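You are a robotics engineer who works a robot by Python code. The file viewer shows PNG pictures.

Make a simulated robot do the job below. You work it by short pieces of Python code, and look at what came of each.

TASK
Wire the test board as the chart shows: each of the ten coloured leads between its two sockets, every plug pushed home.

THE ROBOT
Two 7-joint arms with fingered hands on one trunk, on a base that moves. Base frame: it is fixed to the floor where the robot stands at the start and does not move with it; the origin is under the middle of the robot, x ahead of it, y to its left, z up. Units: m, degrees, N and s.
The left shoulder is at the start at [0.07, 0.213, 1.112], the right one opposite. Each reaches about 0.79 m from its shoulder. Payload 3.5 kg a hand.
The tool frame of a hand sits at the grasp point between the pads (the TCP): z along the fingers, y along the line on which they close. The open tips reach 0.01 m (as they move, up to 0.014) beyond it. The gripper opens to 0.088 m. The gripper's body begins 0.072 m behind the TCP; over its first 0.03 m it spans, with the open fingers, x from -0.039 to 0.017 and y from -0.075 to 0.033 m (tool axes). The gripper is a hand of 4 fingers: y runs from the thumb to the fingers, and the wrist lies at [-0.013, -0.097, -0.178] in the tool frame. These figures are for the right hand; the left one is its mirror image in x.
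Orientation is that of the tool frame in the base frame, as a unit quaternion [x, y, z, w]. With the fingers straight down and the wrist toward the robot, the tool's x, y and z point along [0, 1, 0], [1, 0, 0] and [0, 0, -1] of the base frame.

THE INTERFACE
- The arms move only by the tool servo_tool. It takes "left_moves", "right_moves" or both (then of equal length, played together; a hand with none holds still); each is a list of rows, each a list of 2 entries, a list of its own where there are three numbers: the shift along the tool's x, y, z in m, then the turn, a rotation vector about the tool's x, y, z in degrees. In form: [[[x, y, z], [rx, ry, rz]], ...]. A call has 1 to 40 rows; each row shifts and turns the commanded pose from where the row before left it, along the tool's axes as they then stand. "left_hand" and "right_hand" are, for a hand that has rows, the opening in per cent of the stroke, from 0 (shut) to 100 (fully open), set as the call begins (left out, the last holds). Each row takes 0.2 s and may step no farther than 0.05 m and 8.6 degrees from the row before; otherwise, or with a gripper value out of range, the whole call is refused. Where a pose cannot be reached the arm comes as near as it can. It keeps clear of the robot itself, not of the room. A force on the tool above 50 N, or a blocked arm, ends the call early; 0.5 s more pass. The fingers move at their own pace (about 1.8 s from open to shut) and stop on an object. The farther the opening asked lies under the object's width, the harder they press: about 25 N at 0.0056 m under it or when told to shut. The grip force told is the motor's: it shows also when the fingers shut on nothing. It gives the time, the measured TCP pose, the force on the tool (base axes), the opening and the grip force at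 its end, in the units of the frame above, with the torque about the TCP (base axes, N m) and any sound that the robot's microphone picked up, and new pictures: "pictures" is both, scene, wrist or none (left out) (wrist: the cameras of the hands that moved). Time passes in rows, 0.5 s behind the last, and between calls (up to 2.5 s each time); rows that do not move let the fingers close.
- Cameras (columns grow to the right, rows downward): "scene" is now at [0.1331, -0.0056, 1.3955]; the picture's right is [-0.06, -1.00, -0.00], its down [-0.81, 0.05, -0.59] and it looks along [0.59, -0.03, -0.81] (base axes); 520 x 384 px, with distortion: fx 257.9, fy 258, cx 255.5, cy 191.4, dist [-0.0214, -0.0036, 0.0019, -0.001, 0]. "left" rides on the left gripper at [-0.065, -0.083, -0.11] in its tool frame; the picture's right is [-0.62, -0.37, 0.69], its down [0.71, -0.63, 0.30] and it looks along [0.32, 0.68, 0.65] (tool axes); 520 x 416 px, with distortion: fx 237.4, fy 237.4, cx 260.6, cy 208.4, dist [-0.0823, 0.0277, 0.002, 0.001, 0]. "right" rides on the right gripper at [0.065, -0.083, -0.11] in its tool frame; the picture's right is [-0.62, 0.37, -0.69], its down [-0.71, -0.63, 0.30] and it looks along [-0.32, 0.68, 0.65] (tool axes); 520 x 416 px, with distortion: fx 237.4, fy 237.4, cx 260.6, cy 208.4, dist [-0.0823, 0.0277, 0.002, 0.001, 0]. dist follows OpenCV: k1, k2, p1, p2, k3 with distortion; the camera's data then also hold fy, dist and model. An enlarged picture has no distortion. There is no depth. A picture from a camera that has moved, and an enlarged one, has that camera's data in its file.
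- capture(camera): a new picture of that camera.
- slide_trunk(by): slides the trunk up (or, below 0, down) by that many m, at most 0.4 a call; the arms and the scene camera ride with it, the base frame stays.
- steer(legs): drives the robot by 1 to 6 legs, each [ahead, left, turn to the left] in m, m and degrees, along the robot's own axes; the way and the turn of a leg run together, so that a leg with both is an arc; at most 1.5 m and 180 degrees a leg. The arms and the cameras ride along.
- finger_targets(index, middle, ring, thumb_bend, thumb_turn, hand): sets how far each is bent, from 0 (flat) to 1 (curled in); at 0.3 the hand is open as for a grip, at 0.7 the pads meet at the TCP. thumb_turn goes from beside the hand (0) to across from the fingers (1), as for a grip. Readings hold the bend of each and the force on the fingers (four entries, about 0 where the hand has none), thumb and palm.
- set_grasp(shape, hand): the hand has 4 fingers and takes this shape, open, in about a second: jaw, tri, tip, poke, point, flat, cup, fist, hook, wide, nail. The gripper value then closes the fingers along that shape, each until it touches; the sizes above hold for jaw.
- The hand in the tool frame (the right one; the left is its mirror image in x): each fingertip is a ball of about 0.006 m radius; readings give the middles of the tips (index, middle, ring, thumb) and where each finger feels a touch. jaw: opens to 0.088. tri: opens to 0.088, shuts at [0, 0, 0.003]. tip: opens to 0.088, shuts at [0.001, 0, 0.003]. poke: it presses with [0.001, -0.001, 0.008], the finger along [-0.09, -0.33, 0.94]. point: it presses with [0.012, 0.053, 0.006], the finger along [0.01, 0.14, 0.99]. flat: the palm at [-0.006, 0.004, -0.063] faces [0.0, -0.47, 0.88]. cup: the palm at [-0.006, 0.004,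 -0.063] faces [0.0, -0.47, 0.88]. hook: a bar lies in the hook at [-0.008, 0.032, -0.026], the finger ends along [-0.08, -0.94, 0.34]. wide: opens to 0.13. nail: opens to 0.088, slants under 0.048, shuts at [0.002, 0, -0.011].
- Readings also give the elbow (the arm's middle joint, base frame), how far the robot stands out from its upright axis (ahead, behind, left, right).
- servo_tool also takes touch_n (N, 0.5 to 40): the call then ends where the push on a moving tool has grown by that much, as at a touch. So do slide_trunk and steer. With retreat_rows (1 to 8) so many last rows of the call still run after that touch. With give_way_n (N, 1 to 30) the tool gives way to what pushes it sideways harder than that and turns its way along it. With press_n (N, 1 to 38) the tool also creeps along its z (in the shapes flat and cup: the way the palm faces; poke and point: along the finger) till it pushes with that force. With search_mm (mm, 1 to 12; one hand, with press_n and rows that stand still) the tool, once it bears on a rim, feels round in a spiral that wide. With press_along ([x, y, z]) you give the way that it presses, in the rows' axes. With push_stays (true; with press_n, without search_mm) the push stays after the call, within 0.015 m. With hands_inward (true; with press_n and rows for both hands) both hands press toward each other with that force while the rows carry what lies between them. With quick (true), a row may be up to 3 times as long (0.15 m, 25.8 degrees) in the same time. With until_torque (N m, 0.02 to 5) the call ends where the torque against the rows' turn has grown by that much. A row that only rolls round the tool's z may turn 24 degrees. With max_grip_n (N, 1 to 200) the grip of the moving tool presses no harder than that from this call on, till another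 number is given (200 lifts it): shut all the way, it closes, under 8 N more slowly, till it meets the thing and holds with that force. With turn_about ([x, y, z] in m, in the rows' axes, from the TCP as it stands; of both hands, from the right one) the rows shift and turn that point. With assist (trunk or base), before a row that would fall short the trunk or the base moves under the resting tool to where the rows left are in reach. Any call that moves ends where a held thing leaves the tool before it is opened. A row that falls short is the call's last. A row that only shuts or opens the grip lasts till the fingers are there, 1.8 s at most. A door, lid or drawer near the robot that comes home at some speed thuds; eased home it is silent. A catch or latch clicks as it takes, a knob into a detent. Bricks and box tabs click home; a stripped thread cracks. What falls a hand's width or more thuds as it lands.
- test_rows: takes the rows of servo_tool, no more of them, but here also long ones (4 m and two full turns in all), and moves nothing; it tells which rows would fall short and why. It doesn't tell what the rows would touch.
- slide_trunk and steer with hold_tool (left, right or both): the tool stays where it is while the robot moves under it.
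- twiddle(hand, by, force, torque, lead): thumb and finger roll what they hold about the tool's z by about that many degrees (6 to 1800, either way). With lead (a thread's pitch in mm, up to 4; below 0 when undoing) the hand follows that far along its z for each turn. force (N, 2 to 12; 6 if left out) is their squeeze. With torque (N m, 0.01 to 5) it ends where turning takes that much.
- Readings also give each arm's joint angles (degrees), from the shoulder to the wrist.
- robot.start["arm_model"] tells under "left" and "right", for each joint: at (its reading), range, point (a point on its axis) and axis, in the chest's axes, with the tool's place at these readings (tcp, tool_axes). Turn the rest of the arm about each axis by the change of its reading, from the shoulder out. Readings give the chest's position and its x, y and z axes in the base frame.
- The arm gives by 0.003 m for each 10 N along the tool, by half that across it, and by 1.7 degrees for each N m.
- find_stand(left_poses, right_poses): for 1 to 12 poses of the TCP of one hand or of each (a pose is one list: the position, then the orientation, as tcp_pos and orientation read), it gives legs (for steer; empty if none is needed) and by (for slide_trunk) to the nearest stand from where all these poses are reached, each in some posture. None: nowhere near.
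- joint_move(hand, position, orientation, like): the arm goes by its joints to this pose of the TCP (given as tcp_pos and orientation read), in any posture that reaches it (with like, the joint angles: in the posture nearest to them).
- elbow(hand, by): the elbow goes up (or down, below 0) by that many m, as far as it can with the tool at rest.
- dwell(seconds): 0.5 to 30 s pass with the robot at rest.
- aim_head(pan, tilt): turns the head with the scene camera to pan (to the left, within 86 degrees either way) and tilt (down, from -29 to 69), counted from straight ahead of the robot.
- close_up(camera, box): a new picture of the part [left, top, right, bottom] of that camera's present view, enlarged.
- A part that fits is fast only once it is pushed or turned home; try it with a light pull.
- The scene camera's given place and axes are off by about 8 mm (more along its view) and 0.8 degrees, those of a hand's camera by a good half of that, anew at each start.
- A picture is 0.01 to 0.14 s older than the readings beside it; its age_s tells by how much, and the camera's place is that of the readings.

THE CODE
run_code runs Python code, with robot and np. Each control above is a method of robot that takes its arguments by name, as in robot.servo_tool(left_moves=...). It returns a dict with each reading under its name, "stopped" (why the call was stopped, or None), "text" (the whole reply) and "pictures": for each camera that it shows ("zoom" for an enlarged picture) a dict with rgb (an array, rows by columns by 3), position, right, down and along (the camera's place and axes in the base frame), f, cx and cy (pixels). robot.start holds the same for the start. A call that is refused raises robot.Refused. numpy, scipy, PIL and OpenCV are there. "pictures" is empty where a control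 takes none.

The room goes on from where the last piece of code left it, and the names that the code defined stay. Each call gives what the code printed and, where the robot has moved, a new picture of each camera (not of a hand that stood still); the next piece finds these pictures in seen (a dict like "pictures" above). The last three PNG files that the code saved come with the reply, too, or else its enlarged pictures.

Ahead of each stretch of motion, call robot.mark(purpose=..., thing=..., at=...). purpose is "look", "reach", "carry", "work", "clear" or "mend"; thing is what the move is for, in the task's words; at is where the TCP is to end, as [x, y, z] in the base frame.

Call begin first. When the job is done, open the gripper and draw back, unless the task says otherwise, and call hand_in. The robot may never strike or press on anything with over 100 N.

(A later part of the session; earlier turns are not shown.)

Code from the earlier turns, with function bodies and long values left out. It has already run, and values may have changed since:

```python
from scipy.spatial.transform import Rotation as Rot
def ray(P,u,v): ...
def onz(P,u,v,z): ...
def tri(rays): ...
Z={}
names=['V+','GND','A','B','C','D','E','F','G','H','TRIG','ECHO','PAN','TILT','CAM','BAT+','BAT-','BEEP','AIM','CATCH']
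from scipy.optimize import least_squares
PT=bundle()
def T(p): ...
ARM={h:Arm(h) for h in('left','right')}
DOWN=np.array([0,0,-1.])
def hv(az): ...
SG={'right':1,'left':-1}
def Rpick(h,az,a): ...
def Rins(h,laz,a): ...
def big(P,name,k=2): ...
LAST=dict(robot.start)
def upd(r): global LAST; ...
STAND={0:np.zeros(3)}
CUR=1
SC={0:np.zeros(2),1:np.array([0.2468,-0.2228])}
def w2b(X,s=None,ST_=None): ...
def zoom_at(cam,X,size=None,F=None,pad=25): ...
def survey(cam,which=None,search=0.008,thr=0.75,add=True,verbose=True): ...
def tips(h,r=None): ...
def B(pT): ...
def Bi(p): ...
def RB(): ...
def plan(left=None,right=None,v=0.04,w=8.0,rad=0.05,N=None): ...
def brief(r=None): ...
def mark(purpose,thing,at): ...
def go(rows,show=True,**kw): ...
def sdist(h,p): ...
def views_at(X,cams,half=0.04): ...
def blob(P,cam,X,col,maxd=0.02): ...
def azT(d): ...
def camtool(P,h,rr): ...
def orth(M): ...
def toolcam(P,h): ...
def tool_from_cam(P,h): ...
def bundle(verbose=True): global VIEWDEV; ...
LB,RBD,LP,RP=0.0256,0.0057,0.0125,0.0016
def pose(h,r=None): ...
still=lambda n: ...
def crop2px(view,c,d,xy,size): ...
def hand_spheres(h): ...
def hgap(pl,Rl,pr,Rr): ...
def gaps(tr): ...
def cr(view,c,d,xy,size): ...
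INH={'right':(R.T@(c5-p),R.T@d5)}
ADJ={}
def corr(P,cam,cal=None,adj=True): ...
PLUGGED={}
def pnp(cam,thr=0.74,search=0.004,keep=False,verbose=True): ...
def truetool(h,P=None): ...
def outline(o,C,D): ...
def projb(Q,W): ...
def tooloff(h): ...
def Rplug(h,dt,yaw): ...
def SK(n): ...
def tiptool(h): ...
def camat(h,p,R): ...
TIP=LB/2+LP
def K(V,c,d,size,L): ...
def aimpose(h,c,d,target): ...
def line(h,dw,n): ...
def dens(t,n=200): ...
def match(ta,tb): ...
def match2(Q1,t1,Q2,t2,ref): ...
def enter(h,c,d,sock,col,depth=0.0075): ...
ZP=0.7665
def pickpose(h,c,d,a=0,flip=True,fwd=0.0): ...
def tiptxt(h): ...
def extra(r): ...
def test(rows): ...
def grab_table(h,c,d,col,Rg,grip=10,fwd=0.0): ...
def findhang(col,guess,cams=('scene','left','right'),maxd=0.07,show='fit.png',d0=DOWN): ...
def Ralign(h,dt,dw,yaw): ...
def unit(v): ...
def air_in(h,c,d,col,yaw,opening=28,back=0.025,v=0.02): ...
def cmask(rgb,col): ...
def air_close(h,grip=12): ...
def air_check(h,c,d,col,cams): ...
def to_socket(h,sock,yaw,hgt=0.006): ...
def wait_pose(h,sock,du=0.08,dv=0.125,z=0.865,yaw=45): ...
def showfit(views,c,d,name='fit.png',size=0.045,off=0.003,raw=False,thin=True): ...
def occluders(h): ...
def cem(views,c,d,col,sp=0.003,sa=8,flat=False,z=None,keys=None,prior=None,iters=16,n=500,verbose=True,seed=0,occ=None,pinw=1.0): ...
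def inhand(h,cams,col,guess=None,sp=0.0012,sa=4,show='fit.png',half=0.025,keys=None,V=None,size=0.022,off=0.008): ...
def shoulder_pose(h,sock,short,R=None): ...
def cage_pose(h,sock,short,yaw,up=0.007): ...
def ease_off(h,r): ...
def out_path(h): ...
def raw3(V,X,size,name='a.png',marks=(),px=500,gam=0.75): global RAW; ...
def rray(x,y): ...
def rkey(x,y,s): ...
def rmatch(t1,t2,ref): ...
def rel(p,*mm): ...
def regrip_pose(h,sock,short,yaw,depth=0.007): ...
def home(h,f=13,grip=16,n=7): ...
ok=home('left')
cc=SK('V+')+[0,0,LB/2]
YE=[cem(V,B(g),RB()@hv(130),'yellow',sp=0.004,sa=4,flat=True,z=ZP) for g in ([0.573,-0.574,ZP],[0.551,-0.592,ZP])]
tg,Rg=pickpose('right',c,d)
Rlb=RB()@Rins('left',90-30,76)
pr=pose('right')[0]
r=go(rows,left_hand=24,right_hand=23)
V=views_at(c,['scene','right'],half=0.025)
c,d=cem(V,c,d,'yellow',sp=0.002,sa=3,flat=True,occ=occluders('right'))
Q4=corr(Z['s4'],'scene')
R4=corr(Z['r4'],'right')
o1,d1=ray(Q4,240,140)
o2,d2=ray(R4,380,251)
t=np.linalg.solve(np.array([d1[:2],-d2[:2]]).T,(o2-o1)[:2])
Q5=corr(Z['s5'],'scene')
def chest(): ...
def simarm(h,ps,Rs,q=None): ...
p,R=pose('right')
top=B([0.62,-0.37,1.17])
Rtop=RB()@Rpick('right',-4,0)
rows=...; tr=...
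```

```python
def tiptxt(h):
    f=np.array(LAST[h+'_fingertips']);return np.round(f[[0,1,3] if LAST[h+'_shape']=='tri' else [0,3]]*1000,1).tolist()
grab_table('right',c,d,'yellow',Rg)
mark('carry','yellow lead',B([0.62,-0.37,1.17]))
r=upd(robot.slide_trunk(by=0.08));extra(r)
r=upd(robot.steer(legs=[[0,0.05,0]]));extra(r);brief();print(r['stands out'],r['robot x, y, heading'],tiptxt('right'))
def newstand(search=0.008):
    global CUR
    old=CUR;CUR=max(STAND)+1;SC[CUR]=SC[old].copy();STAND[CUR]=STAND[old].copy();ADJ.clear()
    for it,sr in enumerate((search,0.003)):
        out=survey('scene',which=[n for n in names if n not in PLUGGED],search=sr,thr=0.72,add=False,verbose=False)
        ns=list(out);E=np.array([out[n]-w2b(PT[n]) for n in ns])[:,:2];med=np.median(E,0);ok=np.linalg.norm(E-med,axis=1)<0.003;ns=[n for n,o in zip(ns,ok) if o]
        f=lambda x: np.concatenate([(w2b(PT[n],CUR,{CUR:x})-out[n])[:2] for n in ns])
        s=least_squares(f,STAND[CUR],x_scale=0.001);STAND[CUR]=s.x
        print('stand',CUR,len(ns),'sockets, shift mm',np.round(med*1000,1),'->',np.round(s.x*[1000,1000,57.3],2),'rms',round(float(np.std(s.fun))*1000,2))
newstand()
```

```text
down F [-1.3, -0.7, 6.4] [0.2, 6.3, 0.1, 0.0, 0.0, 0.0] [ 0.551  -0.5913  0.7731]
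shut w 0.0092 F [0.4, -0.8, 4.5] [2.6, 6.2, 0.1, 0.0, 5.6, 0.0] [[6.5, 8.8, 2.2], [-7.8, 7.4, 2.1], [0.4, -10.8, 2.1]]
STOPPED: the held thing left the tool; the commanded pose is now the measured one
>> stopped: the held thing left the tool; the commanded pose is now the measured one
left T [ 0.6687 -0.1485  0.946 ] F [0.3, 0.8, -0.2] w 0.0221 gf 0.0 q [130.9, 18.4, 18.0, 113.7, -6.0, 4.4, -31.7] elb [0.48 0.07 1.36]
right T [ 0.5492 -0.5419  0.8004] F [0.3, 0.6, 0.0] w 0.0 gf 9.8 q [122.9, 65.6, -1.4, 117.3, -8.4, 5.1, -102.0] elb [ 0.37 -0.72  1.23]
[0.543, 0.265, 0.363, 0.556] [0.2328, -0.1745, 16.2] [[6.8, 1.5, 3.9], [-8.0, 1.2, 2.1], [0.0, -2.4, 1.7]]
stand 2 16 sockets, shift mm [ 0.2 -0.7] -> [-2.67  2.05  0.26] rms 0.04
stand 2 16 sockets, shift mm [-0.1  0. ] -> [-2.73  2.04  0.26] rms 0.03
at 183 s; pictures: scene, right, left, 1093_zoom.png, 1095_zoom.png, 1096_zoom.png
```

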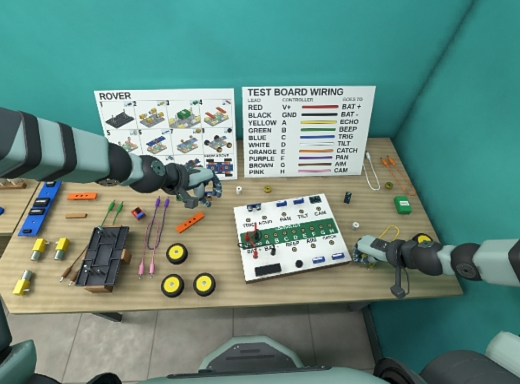

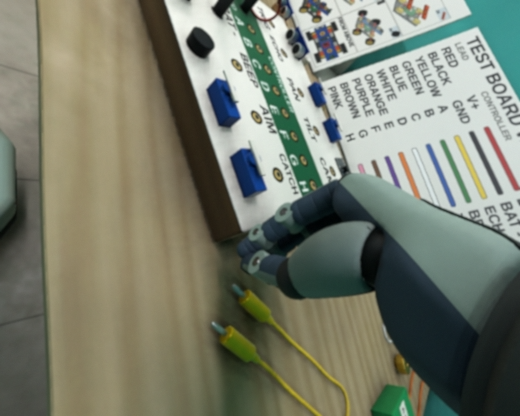

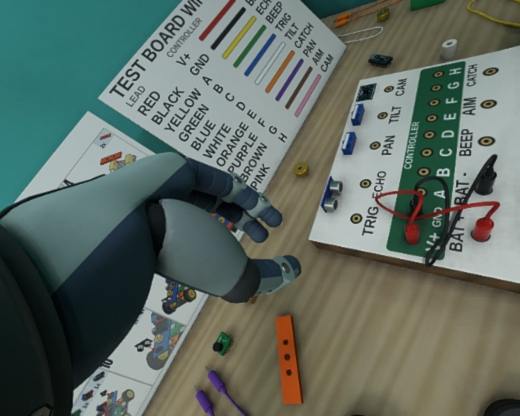

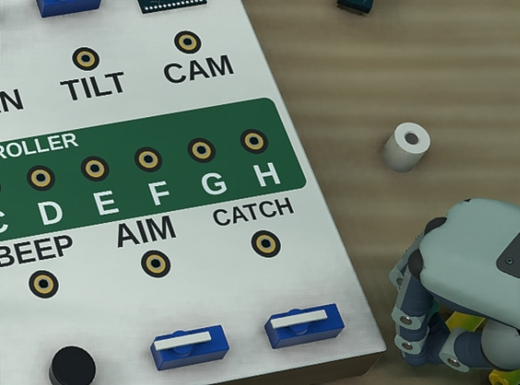

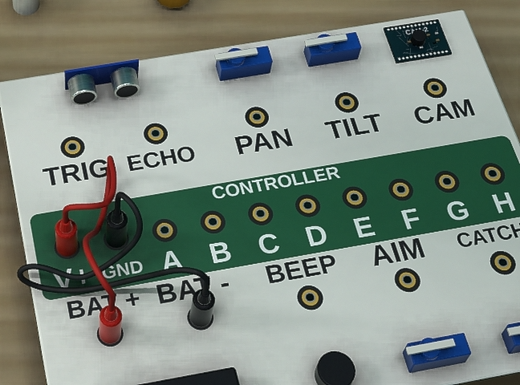

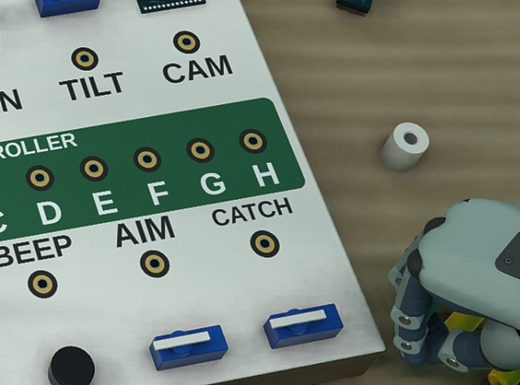

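```python
class Halt(Exception): pass
def must(r):
    if r.get('stopped'): raise Halt(r['stopped'])
    return r
V=views_at(B([0.56,-0.585,ZP]),['right'])
YE=[cem(V,B(g),RB()@hv(130),'yellow',sp=0.003,sa=4,flat=True,z=ZP) for g in ([0.573,-0.574,ZP],[0.55,-0.592,ZP])]
showfit(V,*YE[1],'fit2.png')
c,d=YE[1];tg,Rg=pickpose('right',c,d);tg=tg-Rg[:,1]*0.001
pr=pose('right')[0]
rows,tr=plan(right=[(pr+RB()@np.array([0,-0.02,0.003]),None),(tg+[0,0,0.03],Rg),(tg+[0,0,0.012],Rg)],v=0.012,rad=0.015)
assert test(rows)
mark('mend','yellow lead',tg)
r=must(go(rows,right_hand=19));print(tiptxt('right'),r['stands out'])
V=views_at(c,['scene','right'],half=0.025);c,d=cem(V,c,d,'yellow',sp=0.002,sa=3,flat=True,occ=occluders('right'));showfit(V,c,d)
p,R=pose('right');print('plug in tool',R.T@(c-p),R.T@d,'other',R.T@(YE[0][0]-p))
```

```text
cem [24.3] T [ 0.5712 -0.573   0.7665] dirT [-0.673  0.74   0.   ]
cem [23.7] T [ 0.5484 -0.5915  0.7665] dirT [-0.654  0.756  0.   ]
TEST: every row is in reach
left T [ 0.669  -0.1504  0.9463] F [0.6, -0.1, -1.2] w 0.0221 gf 0.0 q [130.9, 18.4, 18.0, 113.6, -6.0, 4.4, -31.7] elb [0.48 0.06 1.36]
right T [ 0.5486 -0.5925  0.784 ] F [-0.6, -0.2, -0.6] w 0.0159 gf 0.0 q [122.3, 68.6, -4.6, 108.3, -10.6, -4.2, -104.6] elb [ 0.35 -0.72  1.22]
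[[7.5, 14.6, 3.8], [-6.9, 14.4, 3.2], [-0.4, -15.7, 2.8]] [0.543, 0.265, 0.361, 0.559]
cem [21.0, 12.6] T [ 0.5512 -0.5919  0.7643] dirT [-0.661  0.75   0.   ]
plug in tool [-0.0012  0.0023  0.0197] [ 0.9999 -0.0125 -0.0008] other [0.     0.0298 0.0176]
at 186 s; pictures: scene, right, fit2.png, fit.png
```

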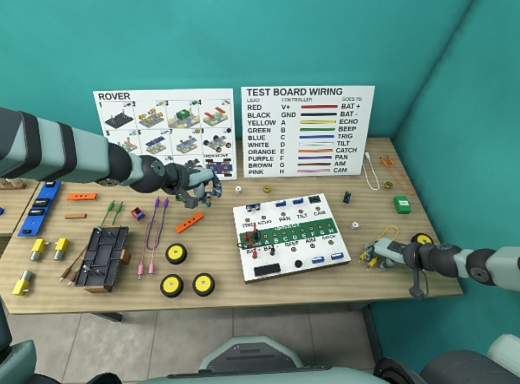

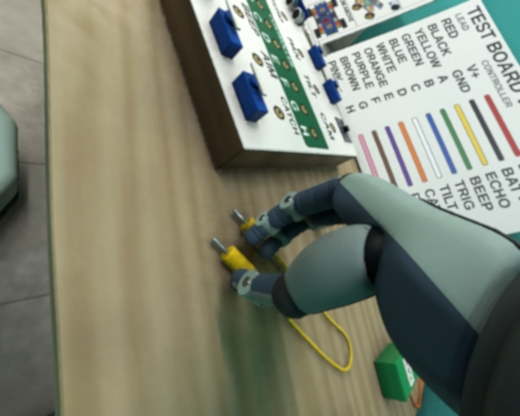

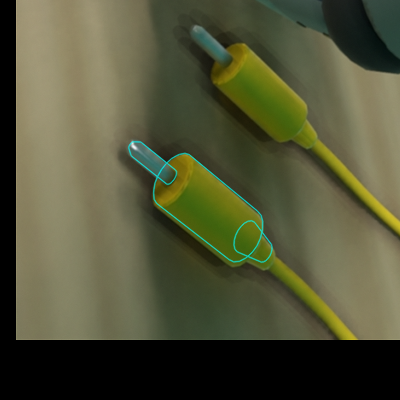

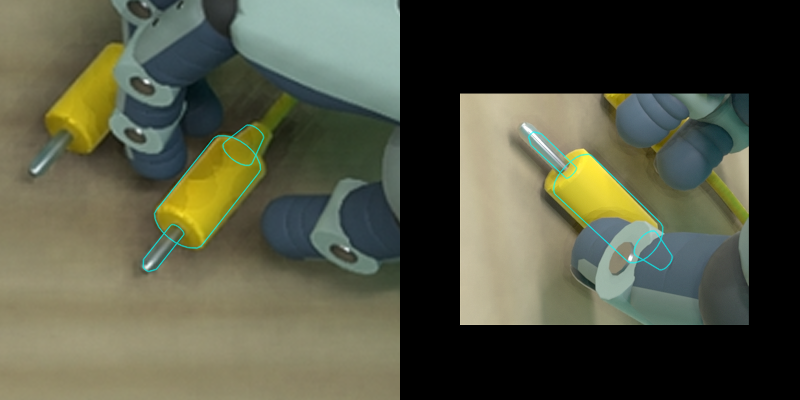

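```python
def grab_table(h,c,d,col,Rg,grip=12,bias=0.001,zmax=0.7692):
    mid=np.array([0,bias,0.003]);tg=c-Rg@mid;tg[2]=0.7655-(Rg@mid)[2]
    rows,tr=plan(**{h:[(tg,Rg)]},v=0.004)
    mark('reach',col+' lead',tg)
    r=go(rows,show=False,touch_n=3);p,R=pose(h);zb=(p+R@mid)[2]
    print('down F',r[h+'_contact_force'],r[h+'_finger forces'],Bi(p),'ball z',round(zb,4))
    if zb>zmax: raise Halt('fingers stopped high')
    r=go({h+'_moves':still(1)},show=False,max_grip_n=grip,**{h+'_hand':0})
    print('shut w',r[h+'_grip_width'],'F',r[h+'_contact_force'],r[h+'_finger forces'],tiptxt(h))
V=views_at(c,['right'],half=0.025);c,d=cem(V,c,d,'yellow',sp=0.002,sa=3,flat=True,z=0.765,occ=occluders('right'))
p,R=pose('right');print('plug in tool',R.T@(c-p))
grab_table('right',c,d,'yellow',Rg)
V=views_at(c,['scene','right'],half=0.025);showfit(V,c,d,size=0.03)
```

```text
cem [25.2] T [ 0.549  -0.5906  0.765 ] dirT [-0.681  0.733  0.   ]
plug in tool [0.0012 0.0015 0.019 ]
STOPPED: stopped in row 6 (right hand): the force on the tool changed by as much as was asked; the commanded pose now lies on the row's line, as far along as the tool got
down F [-0.9, 0.1, 0.0] [0.0, 0.5, 0.1, 0.0, 0.0, 0.0] [ 0.5482 -0.592   0.7738] ball z 0.7708
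Traceback (most recent call last):
  File "code106", line 13, in <module>
    grab_table('right',c,d,'yellow',Rg)
    ~~~~~~~~~~^^^^^^^^^^^^^^^^^^^^^^^^^
  File "code106", line 8, in grab_table
    if zb>zmax: raise Halt('fingers stopped high')
                ^^^^^^^^^^^^^^^^^^^^^^^^^^^^^^^^^^
Halt: fingers stopped high
at 188 s; pictures: scene, right, 1109_zoom.png
```

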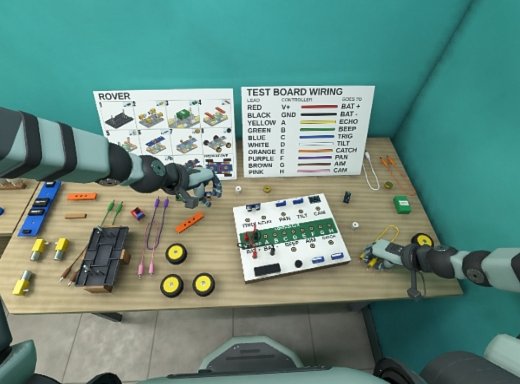

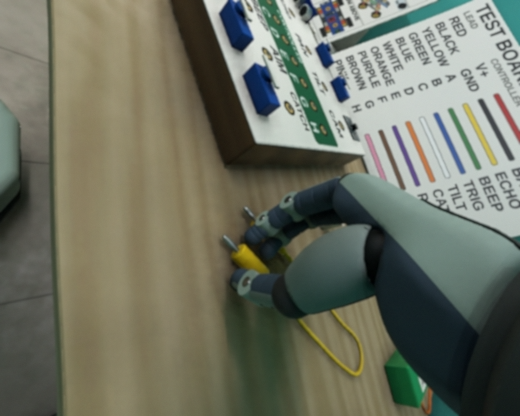

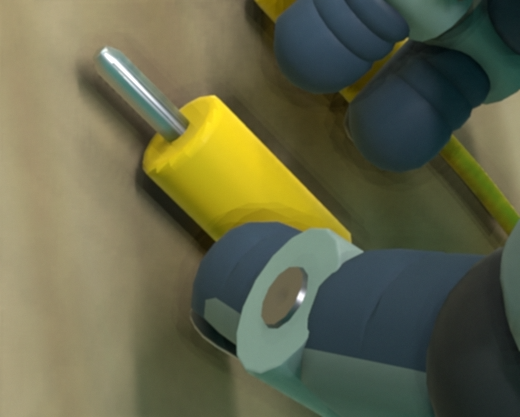

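```python
V=views_at(c,['scene','right'],half=0.025);raw3(V,c+Rg[:,1]*0.012+[0,0,0.003],0.028,px=700,marks=list(tips('right')[[0,1,3]]));print(tiptxt('right'),pose('right')[1][2])
```

```text
[[7.5, 14.6, 3.8], [-6.9, 14.4, 3.2], [-0.4, -15.7, 2.8]] [ 0.0031  0.0033 -1.    ]
at 188 s; pictures: a.png
```

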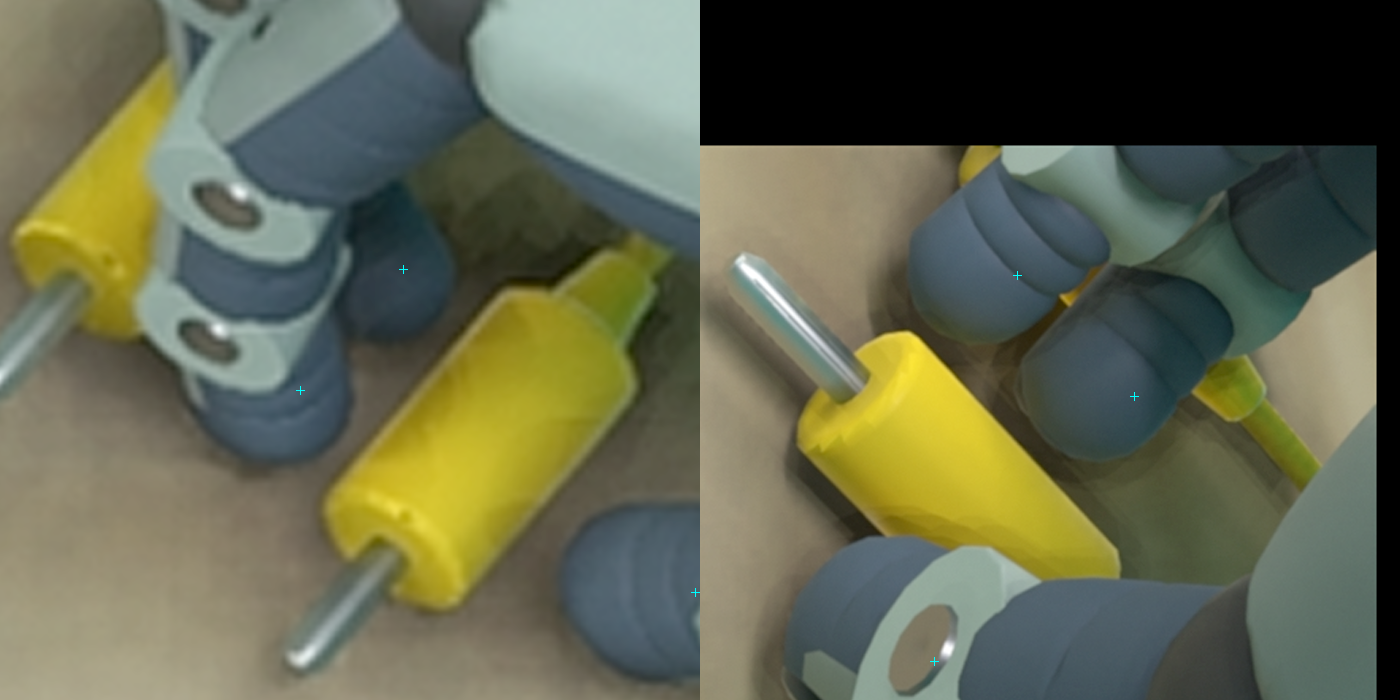

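```python
p,R=truetool('right');print(Bi(p),Bi(pose('right')[0]))
r=upd(robot.dwell(seconds=0.5));brief();print(r['right_finger forces'],tiptxt('right'))
p,R=truetool('right');print(Bi(p))
```

```text
[ 0.5471 -0.5906  0.7706] [ 0.5482 -0.592   0.7738]
left T [ 0.669  -0.1503  0.9463] F [0.0, -0.2, -0.6] w 0.0221 gf 0.1 q [130.9, 18.4, 18.0, 113.6, -6.0, 4.4, -31.7] elb [0.48 0.06 1.36]
right T [ 0.548  -0.592   0.7738] F [0.5, 0.5, 0.4] w 0.0168 gf 0.0 q [117.1, 67.9, -1.3, 106.6, -12.1, -4.4, -104.8] elb [ 0.36 -0.72  1.22]
[0.1, 0.7, 0.1, 0.0, 0.0, 0.1] [[7.5, 14.6, 3.8], [-6.9, 14.4, 3.2], [-0.4, -15.7, 2.8]]
[ 0.5472 -0.5906  0.7706]
at 188 s; pictures: scene
```

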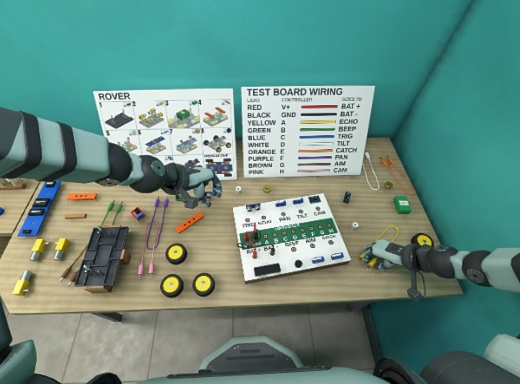

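```python
p,R=pose('right')
pt,Rt=truetool('right');V=views_at(c,['right'],half=0.025);c,d=cem(V,c,d,'yellow',sp=0.002,sa=3,flat=True,z=ZP-0.0003,occ=occluders('right'));print('plug in tool',Rt.T@(c-pt),Rt.T@d)
R2=R@Rot.from_rotvec([0,-np.radians(5),0]).as_matrix();print('index side lower?',(R2@[0.007,0,0])[2])
piv=np.array([-0.007,0.014,0.009]);p2=p+R@piv-R2@piv
rows,tr=plan(right=[(p2+[0,0,-0.0004],R2)],v=0.004,w=3)
mark('mend','yellow lead',p2)
r=go(rows,show=False);print(r['right_contact_force'],r['right_finger forces'],Bi(truetool('right')[0]))
r=go({'right_moves':still(1)},show=False,max_grip_n=6,right_hand=0);print('shut w',r['right_grip_width'],r['right_finger_force'],'F',r['right_contact_force'],r['right_finger forces'],tiptxt('right'))
V=views_at(c,['scene','right'],half=0.025);raw3(V,c,0.028,px=500)
```

```text
cem [28.9] T [ 0.5471 -0.5921  0.7662] dirT [-0.655  0.755  0.   ]
plug in tool [-0.0011 -0.0011  0.0044] [1.     0.0044 0.003 ]
index side lower? -0.0005888105536070901
[-0.7, -0.3, 2.0] [0.0, 1.8, 0.1, 0.0, 0.0, 0.0] [ 0.5461 -0.5905  0.773 ]
shut w 0.0081 6.3 F [0.6, -0.2, 0.5] [2.6, 2.2, 0.0, 0.0, 4.6, 0.1] [[6.7, 8.2, 3.3], [-7.7, 8.0, 3.1], [-0.7, -11.3, 1.9]]
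at 191 s; pictures: scene, right, a.png
```

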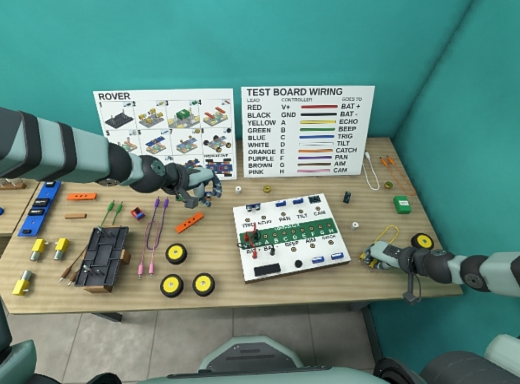

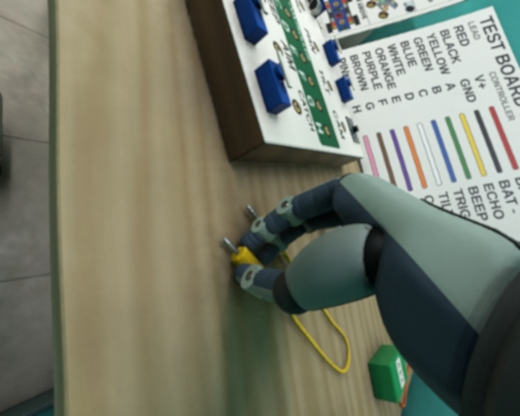

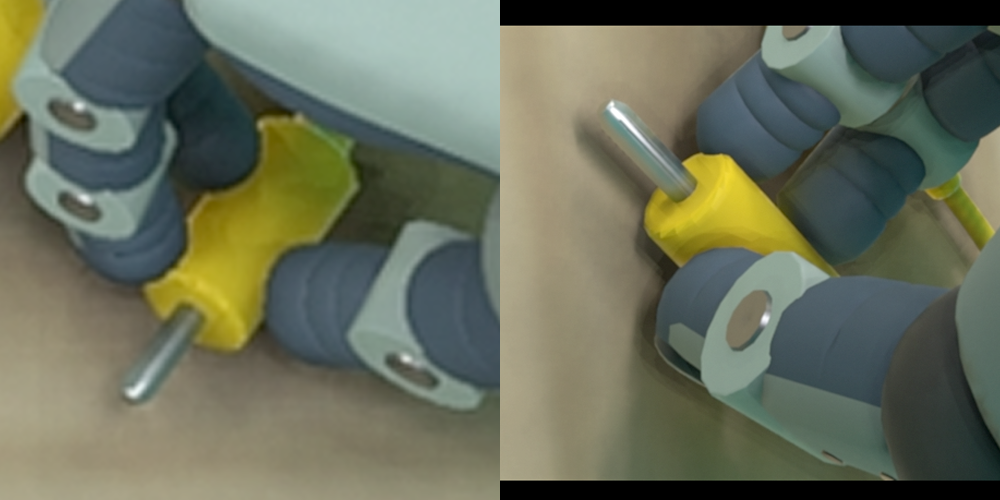

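```python
mark('carry','yellow lead',pose('right')[0]+[0,0,0.03])
r=go({'right_moves':line('right',[0,0,0.03],4)});print(tiptxt('right'),r['right_finger forces'])
p,R=truetool('right');V=views_at(p,['scene','right'],half=0.025);raw3(V,p,0.028,px=500)
```

```text
left T [ 0.669  -0.1503  0.9463] F [0.3, 0.4, -0.2] w 0.0221 gf 0.1 q [130.9, 18.4, 18.0, 113.6, -6.0, 4.4, -31.7] elb [0.48 0.06 1.36]
right T [ 0.5488 -0.5898  0.8021] F [0.5, 0.2, 0.1] w 0.0073 gf 5.8 q [131.3, 67.3, -12.4, 114.4, -11.0, 2.0, -107.6] elb [ 0.35 -0.72  1.24]
[[6.7, 8.2, 3.3], [-7.7, 8.0, 3.1], [-0.7, -11.3, 1.9]] [2.6, 2.1, 0.0, 0.1, 4.6, 0.0]
at 192 s; pictures: scene, right, a.png
```

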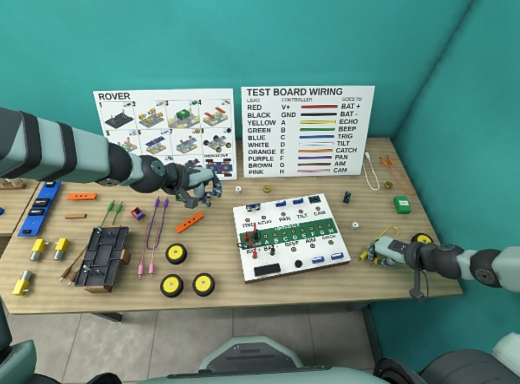

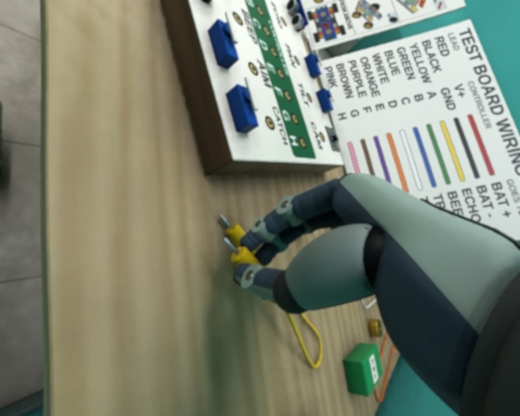

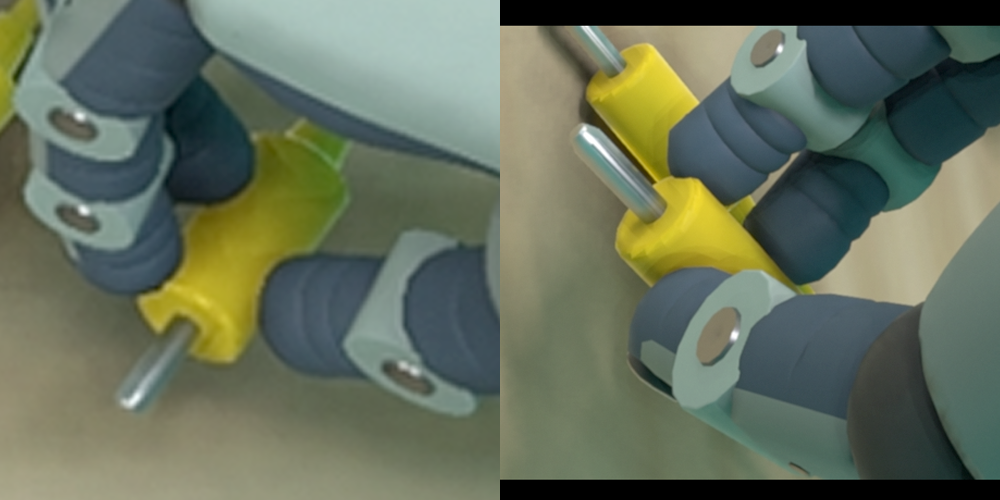

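```python
p,R=pose('right')
top=B([0.62,-0.37,1.17]);Rtop=RB()@Rpick('right',-4,0)
Rlb=RB()@Rins('left',90-30,77)
rows,tr=plan(right=[(B([0.555,-0.565,0.98]),R),(B([0.565,-0.555,1.10]),R),(B([0.59,-0.53,1.165]),RB()@Rpick('right',-35,0)),(top,Rtop)],left=[(B([0.69,-0.285,0.905]),Rlb)],v=0.03,rad=0.05);print(len(rows['left_moves']),gaps(tr).min());assert test(rows)
mark('carry','yellow lead',top)
r=must(go(rows,left_hand=28));print(tiptxt('right'),r['stands out'])
```

```text
21 0.13067712102305368
TEST: every row is in reach
STOPPED: stopped in row 6 (right hand): the held thing left the tool; the commanded pose is now the measured one
left T [ 0.672  -0.1709  0.9399] F [-0.1, -0.2, -0.9] w 0.0256 gf 0.0 q [128.5, 15.4, 20.1, 111.9, -5.3, 6.1, -29.5] elb [0.49 0.05 1.35]
right T [ 0.5496 -0.5815  0.8746] F [-0.4, 0.3, 0.5] w 0.0 gf 2.0 q [152.5, 57.7, -27.2, 124.1, -9.9, 0.7, -100.3] elb [ 0.34 -0.7   1.31]
Traceback (most recent call last):
  File "code111", line 7, in <module>
    r=must(go(rows,left_hand=28));print(tiptxt('right'),r['stands out'])
  File "code105", line 4, in must
    if r.get('stopped'): raise Halt(r['stopped'])
                         ^^^^^^^^^^^^^^^^^^^^^^^^
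Halt: stopped in row 6 (right hand): the held thing left the tool; the commanded pose is now the measured one
at 194 s; pictures: scene, right, left
```

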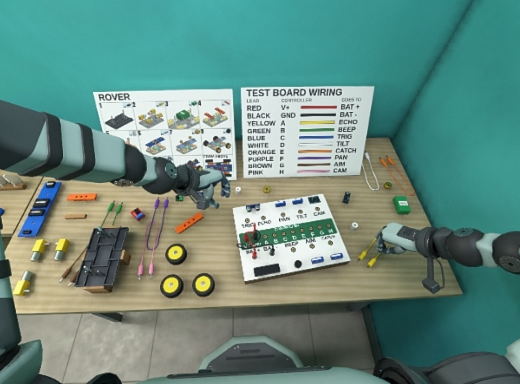

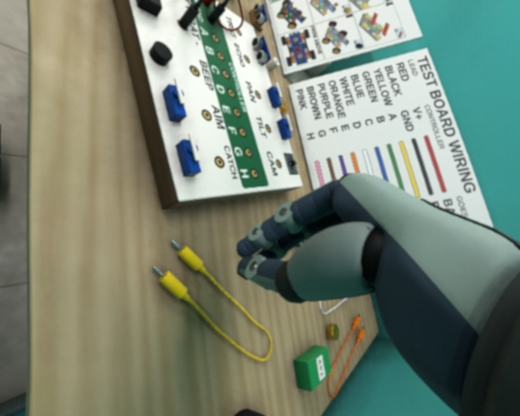

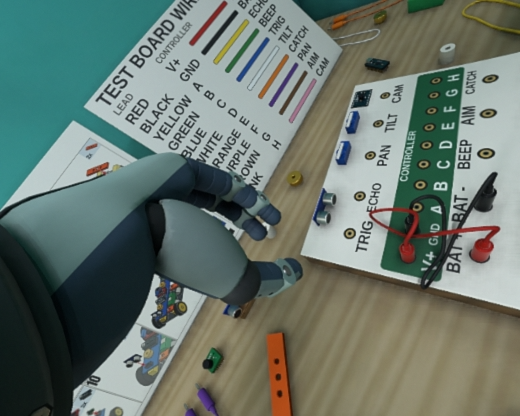

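```python
c,d,V=findhang('yellow',B([0.69,-0.37,0.885]))
```

```text
no blob scene
no blob left
no blob right
Traceback (most recent call last):
  File "code112", line 2, in <module>
    c,d,V=findhang('yellow',B([0.69,-0.37,0.885]))
          ~~~~~~~~^^^^^^^^^^^^^^^^^^^^^^^^^^^^^^^^
  File "code77", line 10, in findhang
    c,e=tri(rs);print('blob',np.round(Bi(c),4),'miss',np.round(np.array(e)*1000,1))
        ~~~^^^^
  File "code3", line 27, in tri
    X=np.linalg.solve(A,b)
numpy.linalg.LinAlgError: Singular matrix
at 194 s; pictures: 1153_zoom.png, 1155_zoom.png, 1157_zoom.png
```

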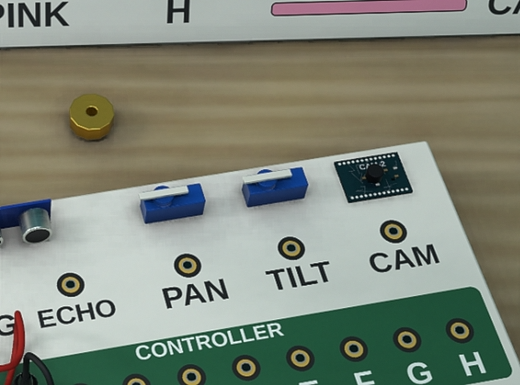

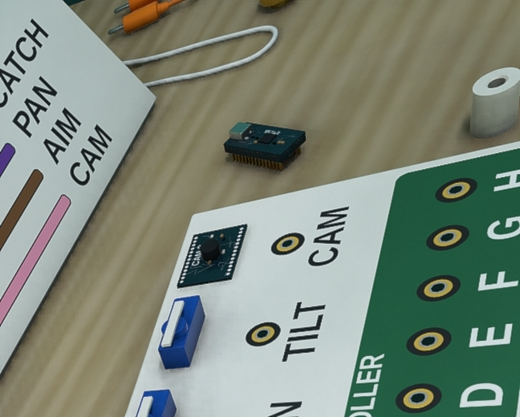

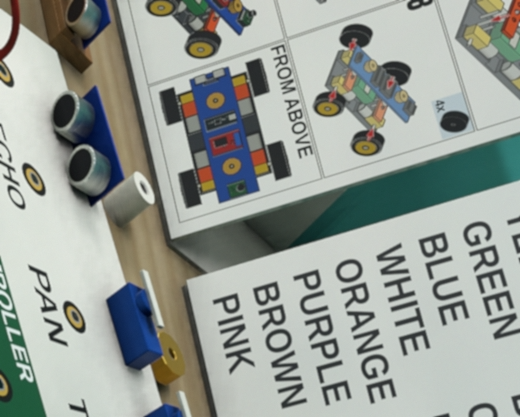

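```python
V=views_at(B([0.56,-0.585,ZP]),['scene','right'],half=0.05)
YE=[]
for g in ([0.571,-0.573,ZP],[0.548,-0.592,ZP]):
    b=blob(V[0][1],'scene',B(g),'yellow',0.02);c=onz(corr(V[0][1],'scene'),*b[0],ZP)
    YE.append(cem(V,c,RB()@hv(130),'yellow',sp=0.002,sa=8,flat=True,z=ZP))
showfit(V,*YE[1],'fit2.png')
c,d=YE[1];tg,Rg=pickpose('right',c,d)
mark('mend','yellow lead',tg)
upd(robot.set_grasp(shape='tip',hand='right'))
rows,tr=plan(right=[(tg+[0,0,0.05],Rg),(tg+[0,0,0.012],Rg)],v=0.016,rad=0.02)
assert test(rows)
r=must(go(rows,right_hand=22));print(tiptxt('right'))
V=views_at(c,['right'],half=0.025);c,d=cem(V,c,d,'yellow',sp=0.002,sa=3,flat=True,z=ZP,occ=occluders('right'));showfit(V,c,d)
p,R=truetool('right');print('plug in tool',R.T@(c-p),R.T@d,tooloff('right'))
```

```text
cem [15.1, 29.5] T [ 0.5721 -0.5707  0.7665] dirT [-0.648  0.762  0.   ]
cem [12.8, 30.9] T [ 0.5507 -0.592   0.7665] dirT [-0.649  0.761  0.   ]
TEST: every row is in reach
left T [ 0.6733 -0.1707  0.9395] F [-0.7, 0.4, 0.1] w 0.0256 gf 0.0 q [128.7, 15.5, 20.1, 112.0, -5.2, 5.9, -29.4] elb [0.49 0.05 1.35]
right T [ 0.5518 -0.5922  0.7822] F [-0.2, -0.4, -1.0] w 0.018 gf 0.0 q [120.7, 68.0, -3.1, 107.7, -10.6, -4.1, -104.0] elb [ 0.36 -0.72  1.22]
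[[0.0, 16.3, 2.7], [0.2, -16.3, 2.1]]
cem [26.5] T [ 0.5474 -0.5912  0.7665] dirT [-0.665  0.747  0.   ]
plug in tool [ 0.0011 -0.003   0.0141] [ 0.9998 -0.0199  0.0019] [-0.0019  0.0016 -0.0016]
at 198 s; pictures: scene, right, fit2.png, fit.png
```

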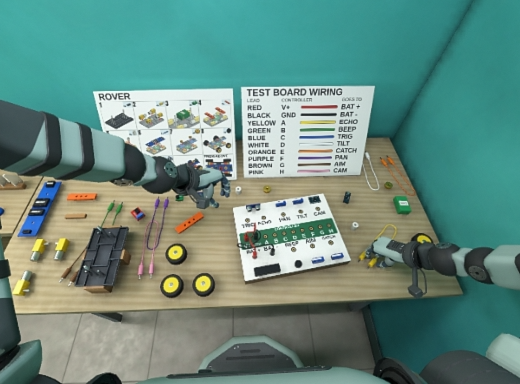

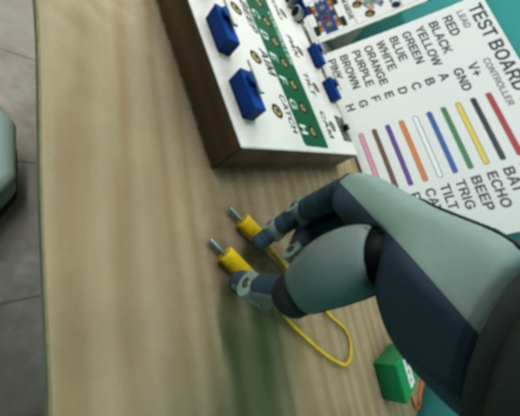

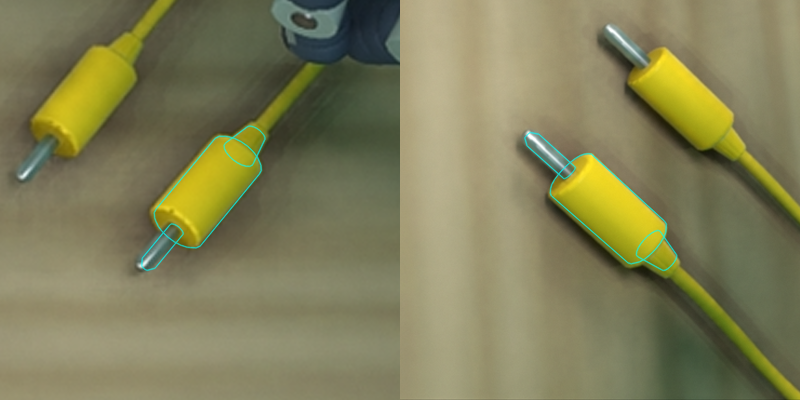

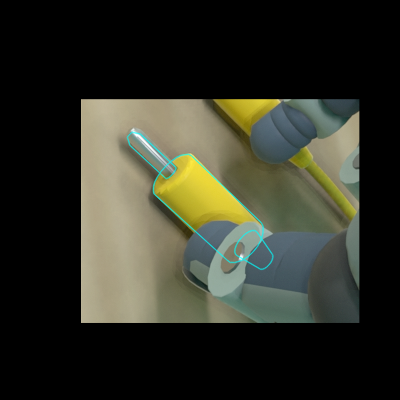

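```python
def grab_table(h,c,col,grip=10,lat=None,fwd=0.0):
    pt,Rt=truetool(h);p,R=pose(h);mid=np.array([0,-0.0004,0.003])
    dw=c-(pt+Rt@mid)
    if lat is not None: dw[:2]=np.array(lat)[:2]
    dw[2]+=0.0012
    rows,tr=plan(**{h:[(p+[dw[0],dw[1],dw[2]*0.4],R),(p+dw,R)]},v=0.005,rad=0.003)
    mark('reach',col+' lead',p+dw)
    must(go(rows,show=False))
    dn=[float(x) for x in R.T@DOWN]
    r=go({h+'_moves':still(3)},show=False,press_n=2.5,press_along=dn)
    zb=((truetool(h)[0]+pose(h)[0])/2+R@mid)[2];print('down F',r[h+'_contact_force'],r[h+'_finger forces'],'ball z',round(zb,4))
    if zb>0.7695: raise Halt('fingers stopped high')
    r=go({h+'_moves':still(1)},show=False,max_grip_n=grip,**{h+'_hand':0})
    print('shut w',r[h+'_grip_width'],'F',r[h+'_contact_force'],r[h+'_finger forces'],tiptxt(h))
grab_table('right',c+Rg[:,1]*0.0005,'yellow')
p,R=truetool('right');V=views_at(p,['scene','right'],half=0.025);raw3(V,p,0.028,px=400)
```

```text
down F [0.0, 0.4, 0.8] [0.0, 0.0, 0.0, 0.0, 0.3, 0.0] ball z 0.7677
shut w 0.0086 F [0.0, 0.1, 0.2] [4.6, 0.0, 0.1, 0.1, 4.8, 0.0] [[0.1, 10.0, 3.8], [0.3, -10.2, 3.1]]
at 201 s; pictures: scene, right, a.png
```

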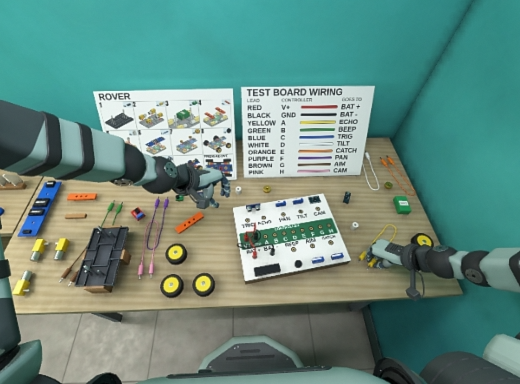

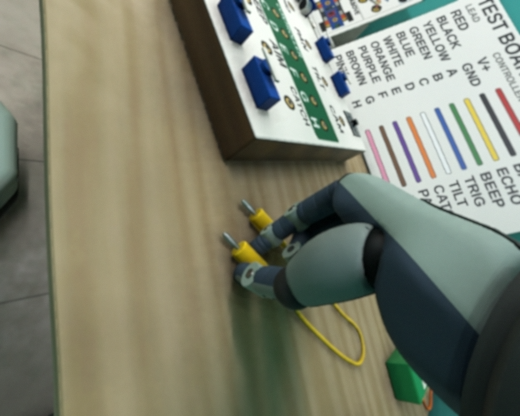

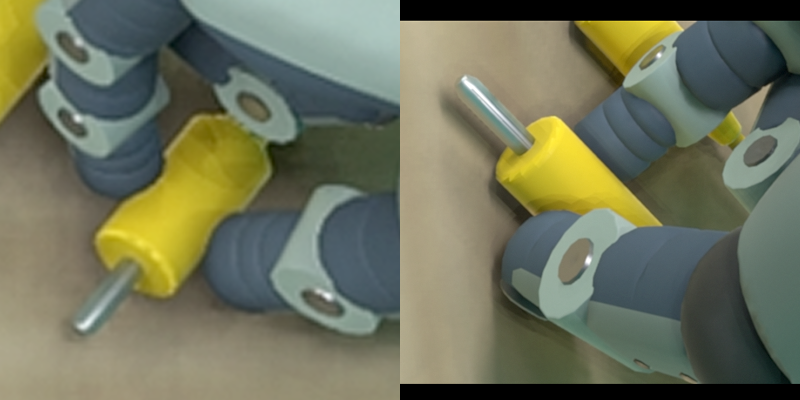

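```python
p,R=pose('right')
rows,tr=plan(right=[(p+[0,0,0.04],R),(B([0.555,-0.565,0.98]),R),(B([0.565,-0.555,1.10]),R),(B([0.59,-0.53,1.165]),RB()@Rpick('right',-35,0)),(top,Rtop)],left=[(B([0.69,-0.285,0.905]),Rlb)],v=0.03,rad=0.05);print(len(rows['left_moves']),gaps(tr).min());assert test(rows)
mark('carry','yellow lead',top)
r=must(go(rows));print(tiptxt('right'),r['stands out'])
```

```text
22 0.13067712102305368
TEST: every row is in reach
left T [ 0.6889 -0.283   0.9054] F [0.0, 0.0, 0.0] w 0.0256 gf 0.1 q [118.5, -2.1, 29.9, 97.7, 2.8, 9.3, -16.7] elb [ 0.52 -0.04  1.31]
right T [ 0.6189 -0.3685  1.1692] F [0.1, 0.2, -0.5] w 0.0066 gf 10.5 q [157.6, -0.4, -18.8, 98.8, -70.8, -43.3, -45.0] elb [ 0.39 -0.45  1.45]
[[0.4, 9.0, 3.2], [-0.2, -8.6, 2.0]] [0.564, 0.265, 0.272, 0.343]
at 206 s; pictures: scene, right, left
```

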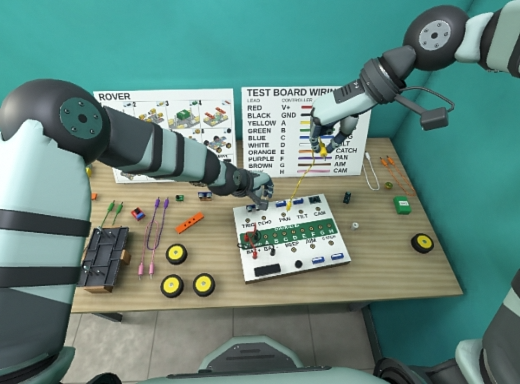

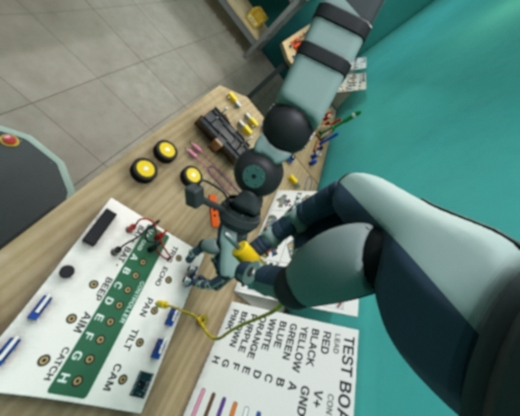

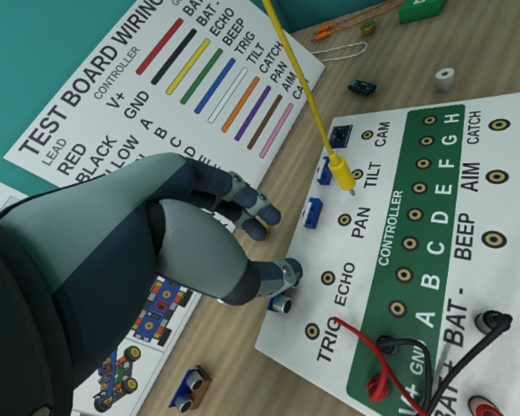

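```python
c,d,V=findhang('yellow',B([0.69,-0.36,0.885]),show='fit2.png')
DT={'left':unit([0.24,-0.10,0.965]),'right':unit([-0.24,-0.10,0.965])};GD=0.0085
GC={'left':np.array([0,0.0,0.003]),'right':np.array([0,0.0,0.003])}
def air_in(h,c,d,col,yaw,opening=28,back=0.025,v=0.02,other_grip=None):
    Rg=Ralign(h,DT[h],d,yaw);gp=c-d*(LB/2-GD);tg=gp-Rg@GC[h]-tooloff(h)*0.7
    xin=Rg[:,0]*SG[h];xin[2]=0;xin=unit(xin)
    rows,tr=plan(**{h:[(tg-xin*back,Rg),(tg,Rg)]},v=v,rad=0.02);print('rows',len(rows[h+'_moves']),'gap',round(gaps(tr).min(),3));assert test(rows) and gaps(tr).min()>0.02
    kw={h+'_hand':opening}
    if other_grip:
        o='left' if h=='right' else 'right';rows[o+'_moves']=still(len(rows[h+'_moves']));kw['max_grip_n']=other_grip
    mark('reach',col+' lead',tg)
    must(go(rows,show=False,**kw));return Rg
Rg=air_in('left',c,d,'yellow',-30,other_grip=6);print(tiptxt('right'))
c,d,g=air_check('left',c,d,'yellow',['left','right'])
```

```text
blob [ 0.6863 -0.364   0.8811] miss [0.6 0.4 0.3]
cem [22.3, 36.8, 19.1] T [ 0.6865 -0.3643  0.8793] dirT [-0.073  0.051 -0.996]
rows 8 gap 0.087
TEST: every row is in reach
[[1.2, 10.4, 3.2], [0.4, -10.3, 2.6]]
cem [25.3, 21.8] T [ 0.6867 -0.3684  0.878 ] dirT [-0.062  0.03  -0.998]
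moved mm [ 1.4 -4.  -1.2] grip point in tool mm [-3.3  1.4  4.7] d [ 0.2326 -0.0767  0.9695] tips [[-7.8, 19.1, 3.5], [7.2, 17.8, 3.4], [-0.2, -18.8, 1.5]]
at 210 s; pictures: scene, left, fit2.png, fit.png
```

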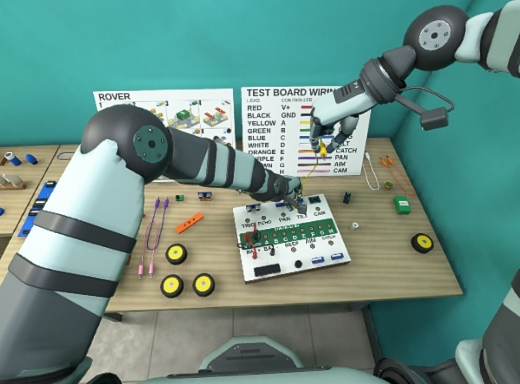

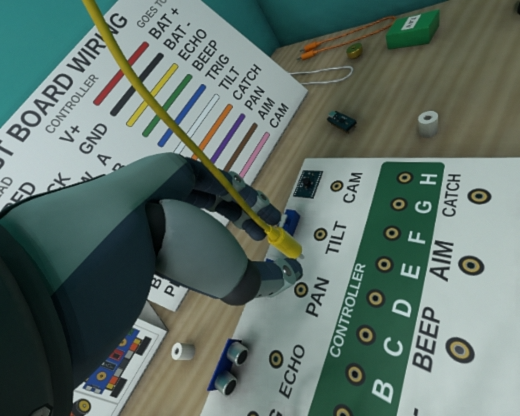

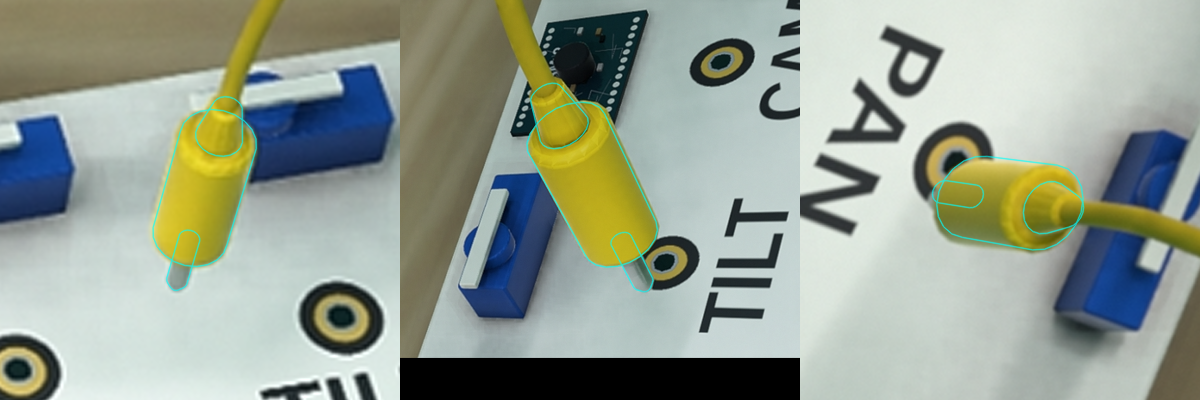

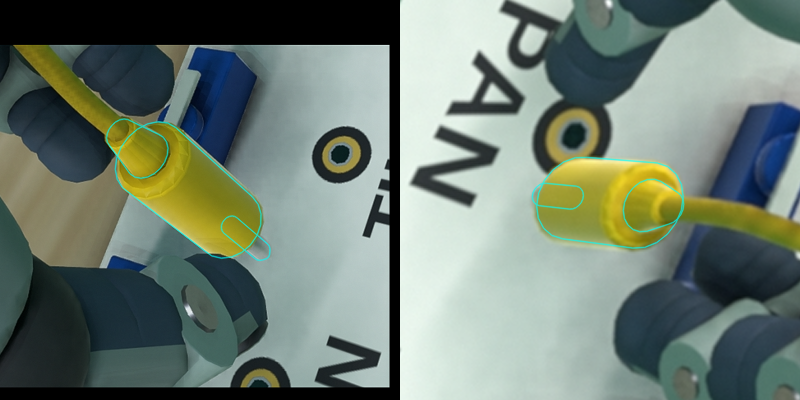

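```python
def air_close(h,g=None,grip=15):
    if g is not None:
        e=np.array(g)-GC[h];e[1]*=0.7
        if abs(e[0])>0.0012 or abs(e[2])>0.0015 or abs(e[1])>0.002:
            go({h+'_moves':[[[float(x) for x in e/2],[0,0,0]]]*2},show=False)
    r=go({h+'_moves':still(1)},show=False,max_grip_n=grip,**{h+'_hand':0})
    print('shut w',r[h+'_grip_width'],r[h+'_finger_force'],r[h+'_finger forces'],tiptxt(h))
    dt=unit([0.1*-SG[h],-0.13,0.985]);INH[h]=(np.array([0,0.001,0.003])+dt*(LB/2-GD),dt)
def occluders(h):
    p,R=truetool(h);ft=np.array(LAST[h+'_fingertips']);S=[]
    F=[(0,0.0058,0.008,[0,0.55,-0.83]),(3,0.0072,0.0085,[0,-0.6,-0.8])]+([(1,0.0058,0.008,[0,0.55,-0.83])] if LAST[h+'_shape']=='tri' else [])
    for i,r0,r1,dv in F:
        for s in np.arange(0,0.04,0.004): S.append((p+R@(ft[i]+np.array(dv)*s),r0+(r1-r0)*min(1,s/0.012)))
    S.append((p+R@(ft[3]+[0,-0.003,0.004]),0.0055))
    return S
def inhand(h,cams,col,guess=None,sp=0.0015,sa=5,show='fit.png',half=0.025,keys=None,V=None,size=0.024,off=0.008):
    if V is None:
        for cam in cams:
            if cam!='scene': pnp(cam,verbose=False)
    p,R=truetool(h);ct,dt=guess if guess is not None else INH[h]
    c,d=p+R@ct,R@dt;d0=d.copy()
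    if V is None: V=views_at(c+d*0.005,cams,half=half)
    ft=np.array(LAST[h+'_fingertips'])
    if LAST[h+'_shape']=='tri':
        s=least_squares(lambda x:[np.linalg.norm(ft[i,:2]-x)-0.0098 for i in(0,1,3)],[0,0.0]);mt=np.array([*s.x,0.003])
    else: mt=(ft[0]+ft[3])/2
    mid=p+R@mt
    def prior(C,D):
        e=mid-C;e=e-D*(e*D).sum(1,keepdims=True);return (np.linalg.norm(e,axis=1)/0.002)**2+(np.linalg.norm(D-d0,axis=1)/0.12)**2
    c,d=cem(V,c,d,col,sp=sp,sa=sa,prior=prior,occ=occluders(h),keys=keys)
    if show: showfit(V,c,d,show,size=size,off=off)
    INH[h]=(R.T@(c-p),R.T@d);print(h,'in hand c',INH[h][0],'d',INH[h][1],'tip',R.T@(c+d*TIP-p),'depth from rear mm',round(float((mid-(c-d*LB/2))@d)*1000,1))
    return c,d,V
air_close('left',g)
c,d,V=inhand('left',['left','right'],'yellow')
```

```text
shut w 0.0023 15.0 [10.8, 17.3, 0.0, 0.0, 12.3, 0.0] [[-6.7, 1.0, 1.9], [5.5, 9.5, 3.1], [-2.3, -5.8, 0.9]]
cem [6.5, 8.0] T [ 0.6878 -0.3689  0.8779] dirT [-0.209  0.025 -0.978]
left in hand c [0.0019 0.0012 0.0076] d [ 0.1548 -0.2028  0.9669] tip [ 0.0058 -0.0039  0.0321] depth from rear mm 8.7
at 213 s; pictures: scene, left, fit.png
```

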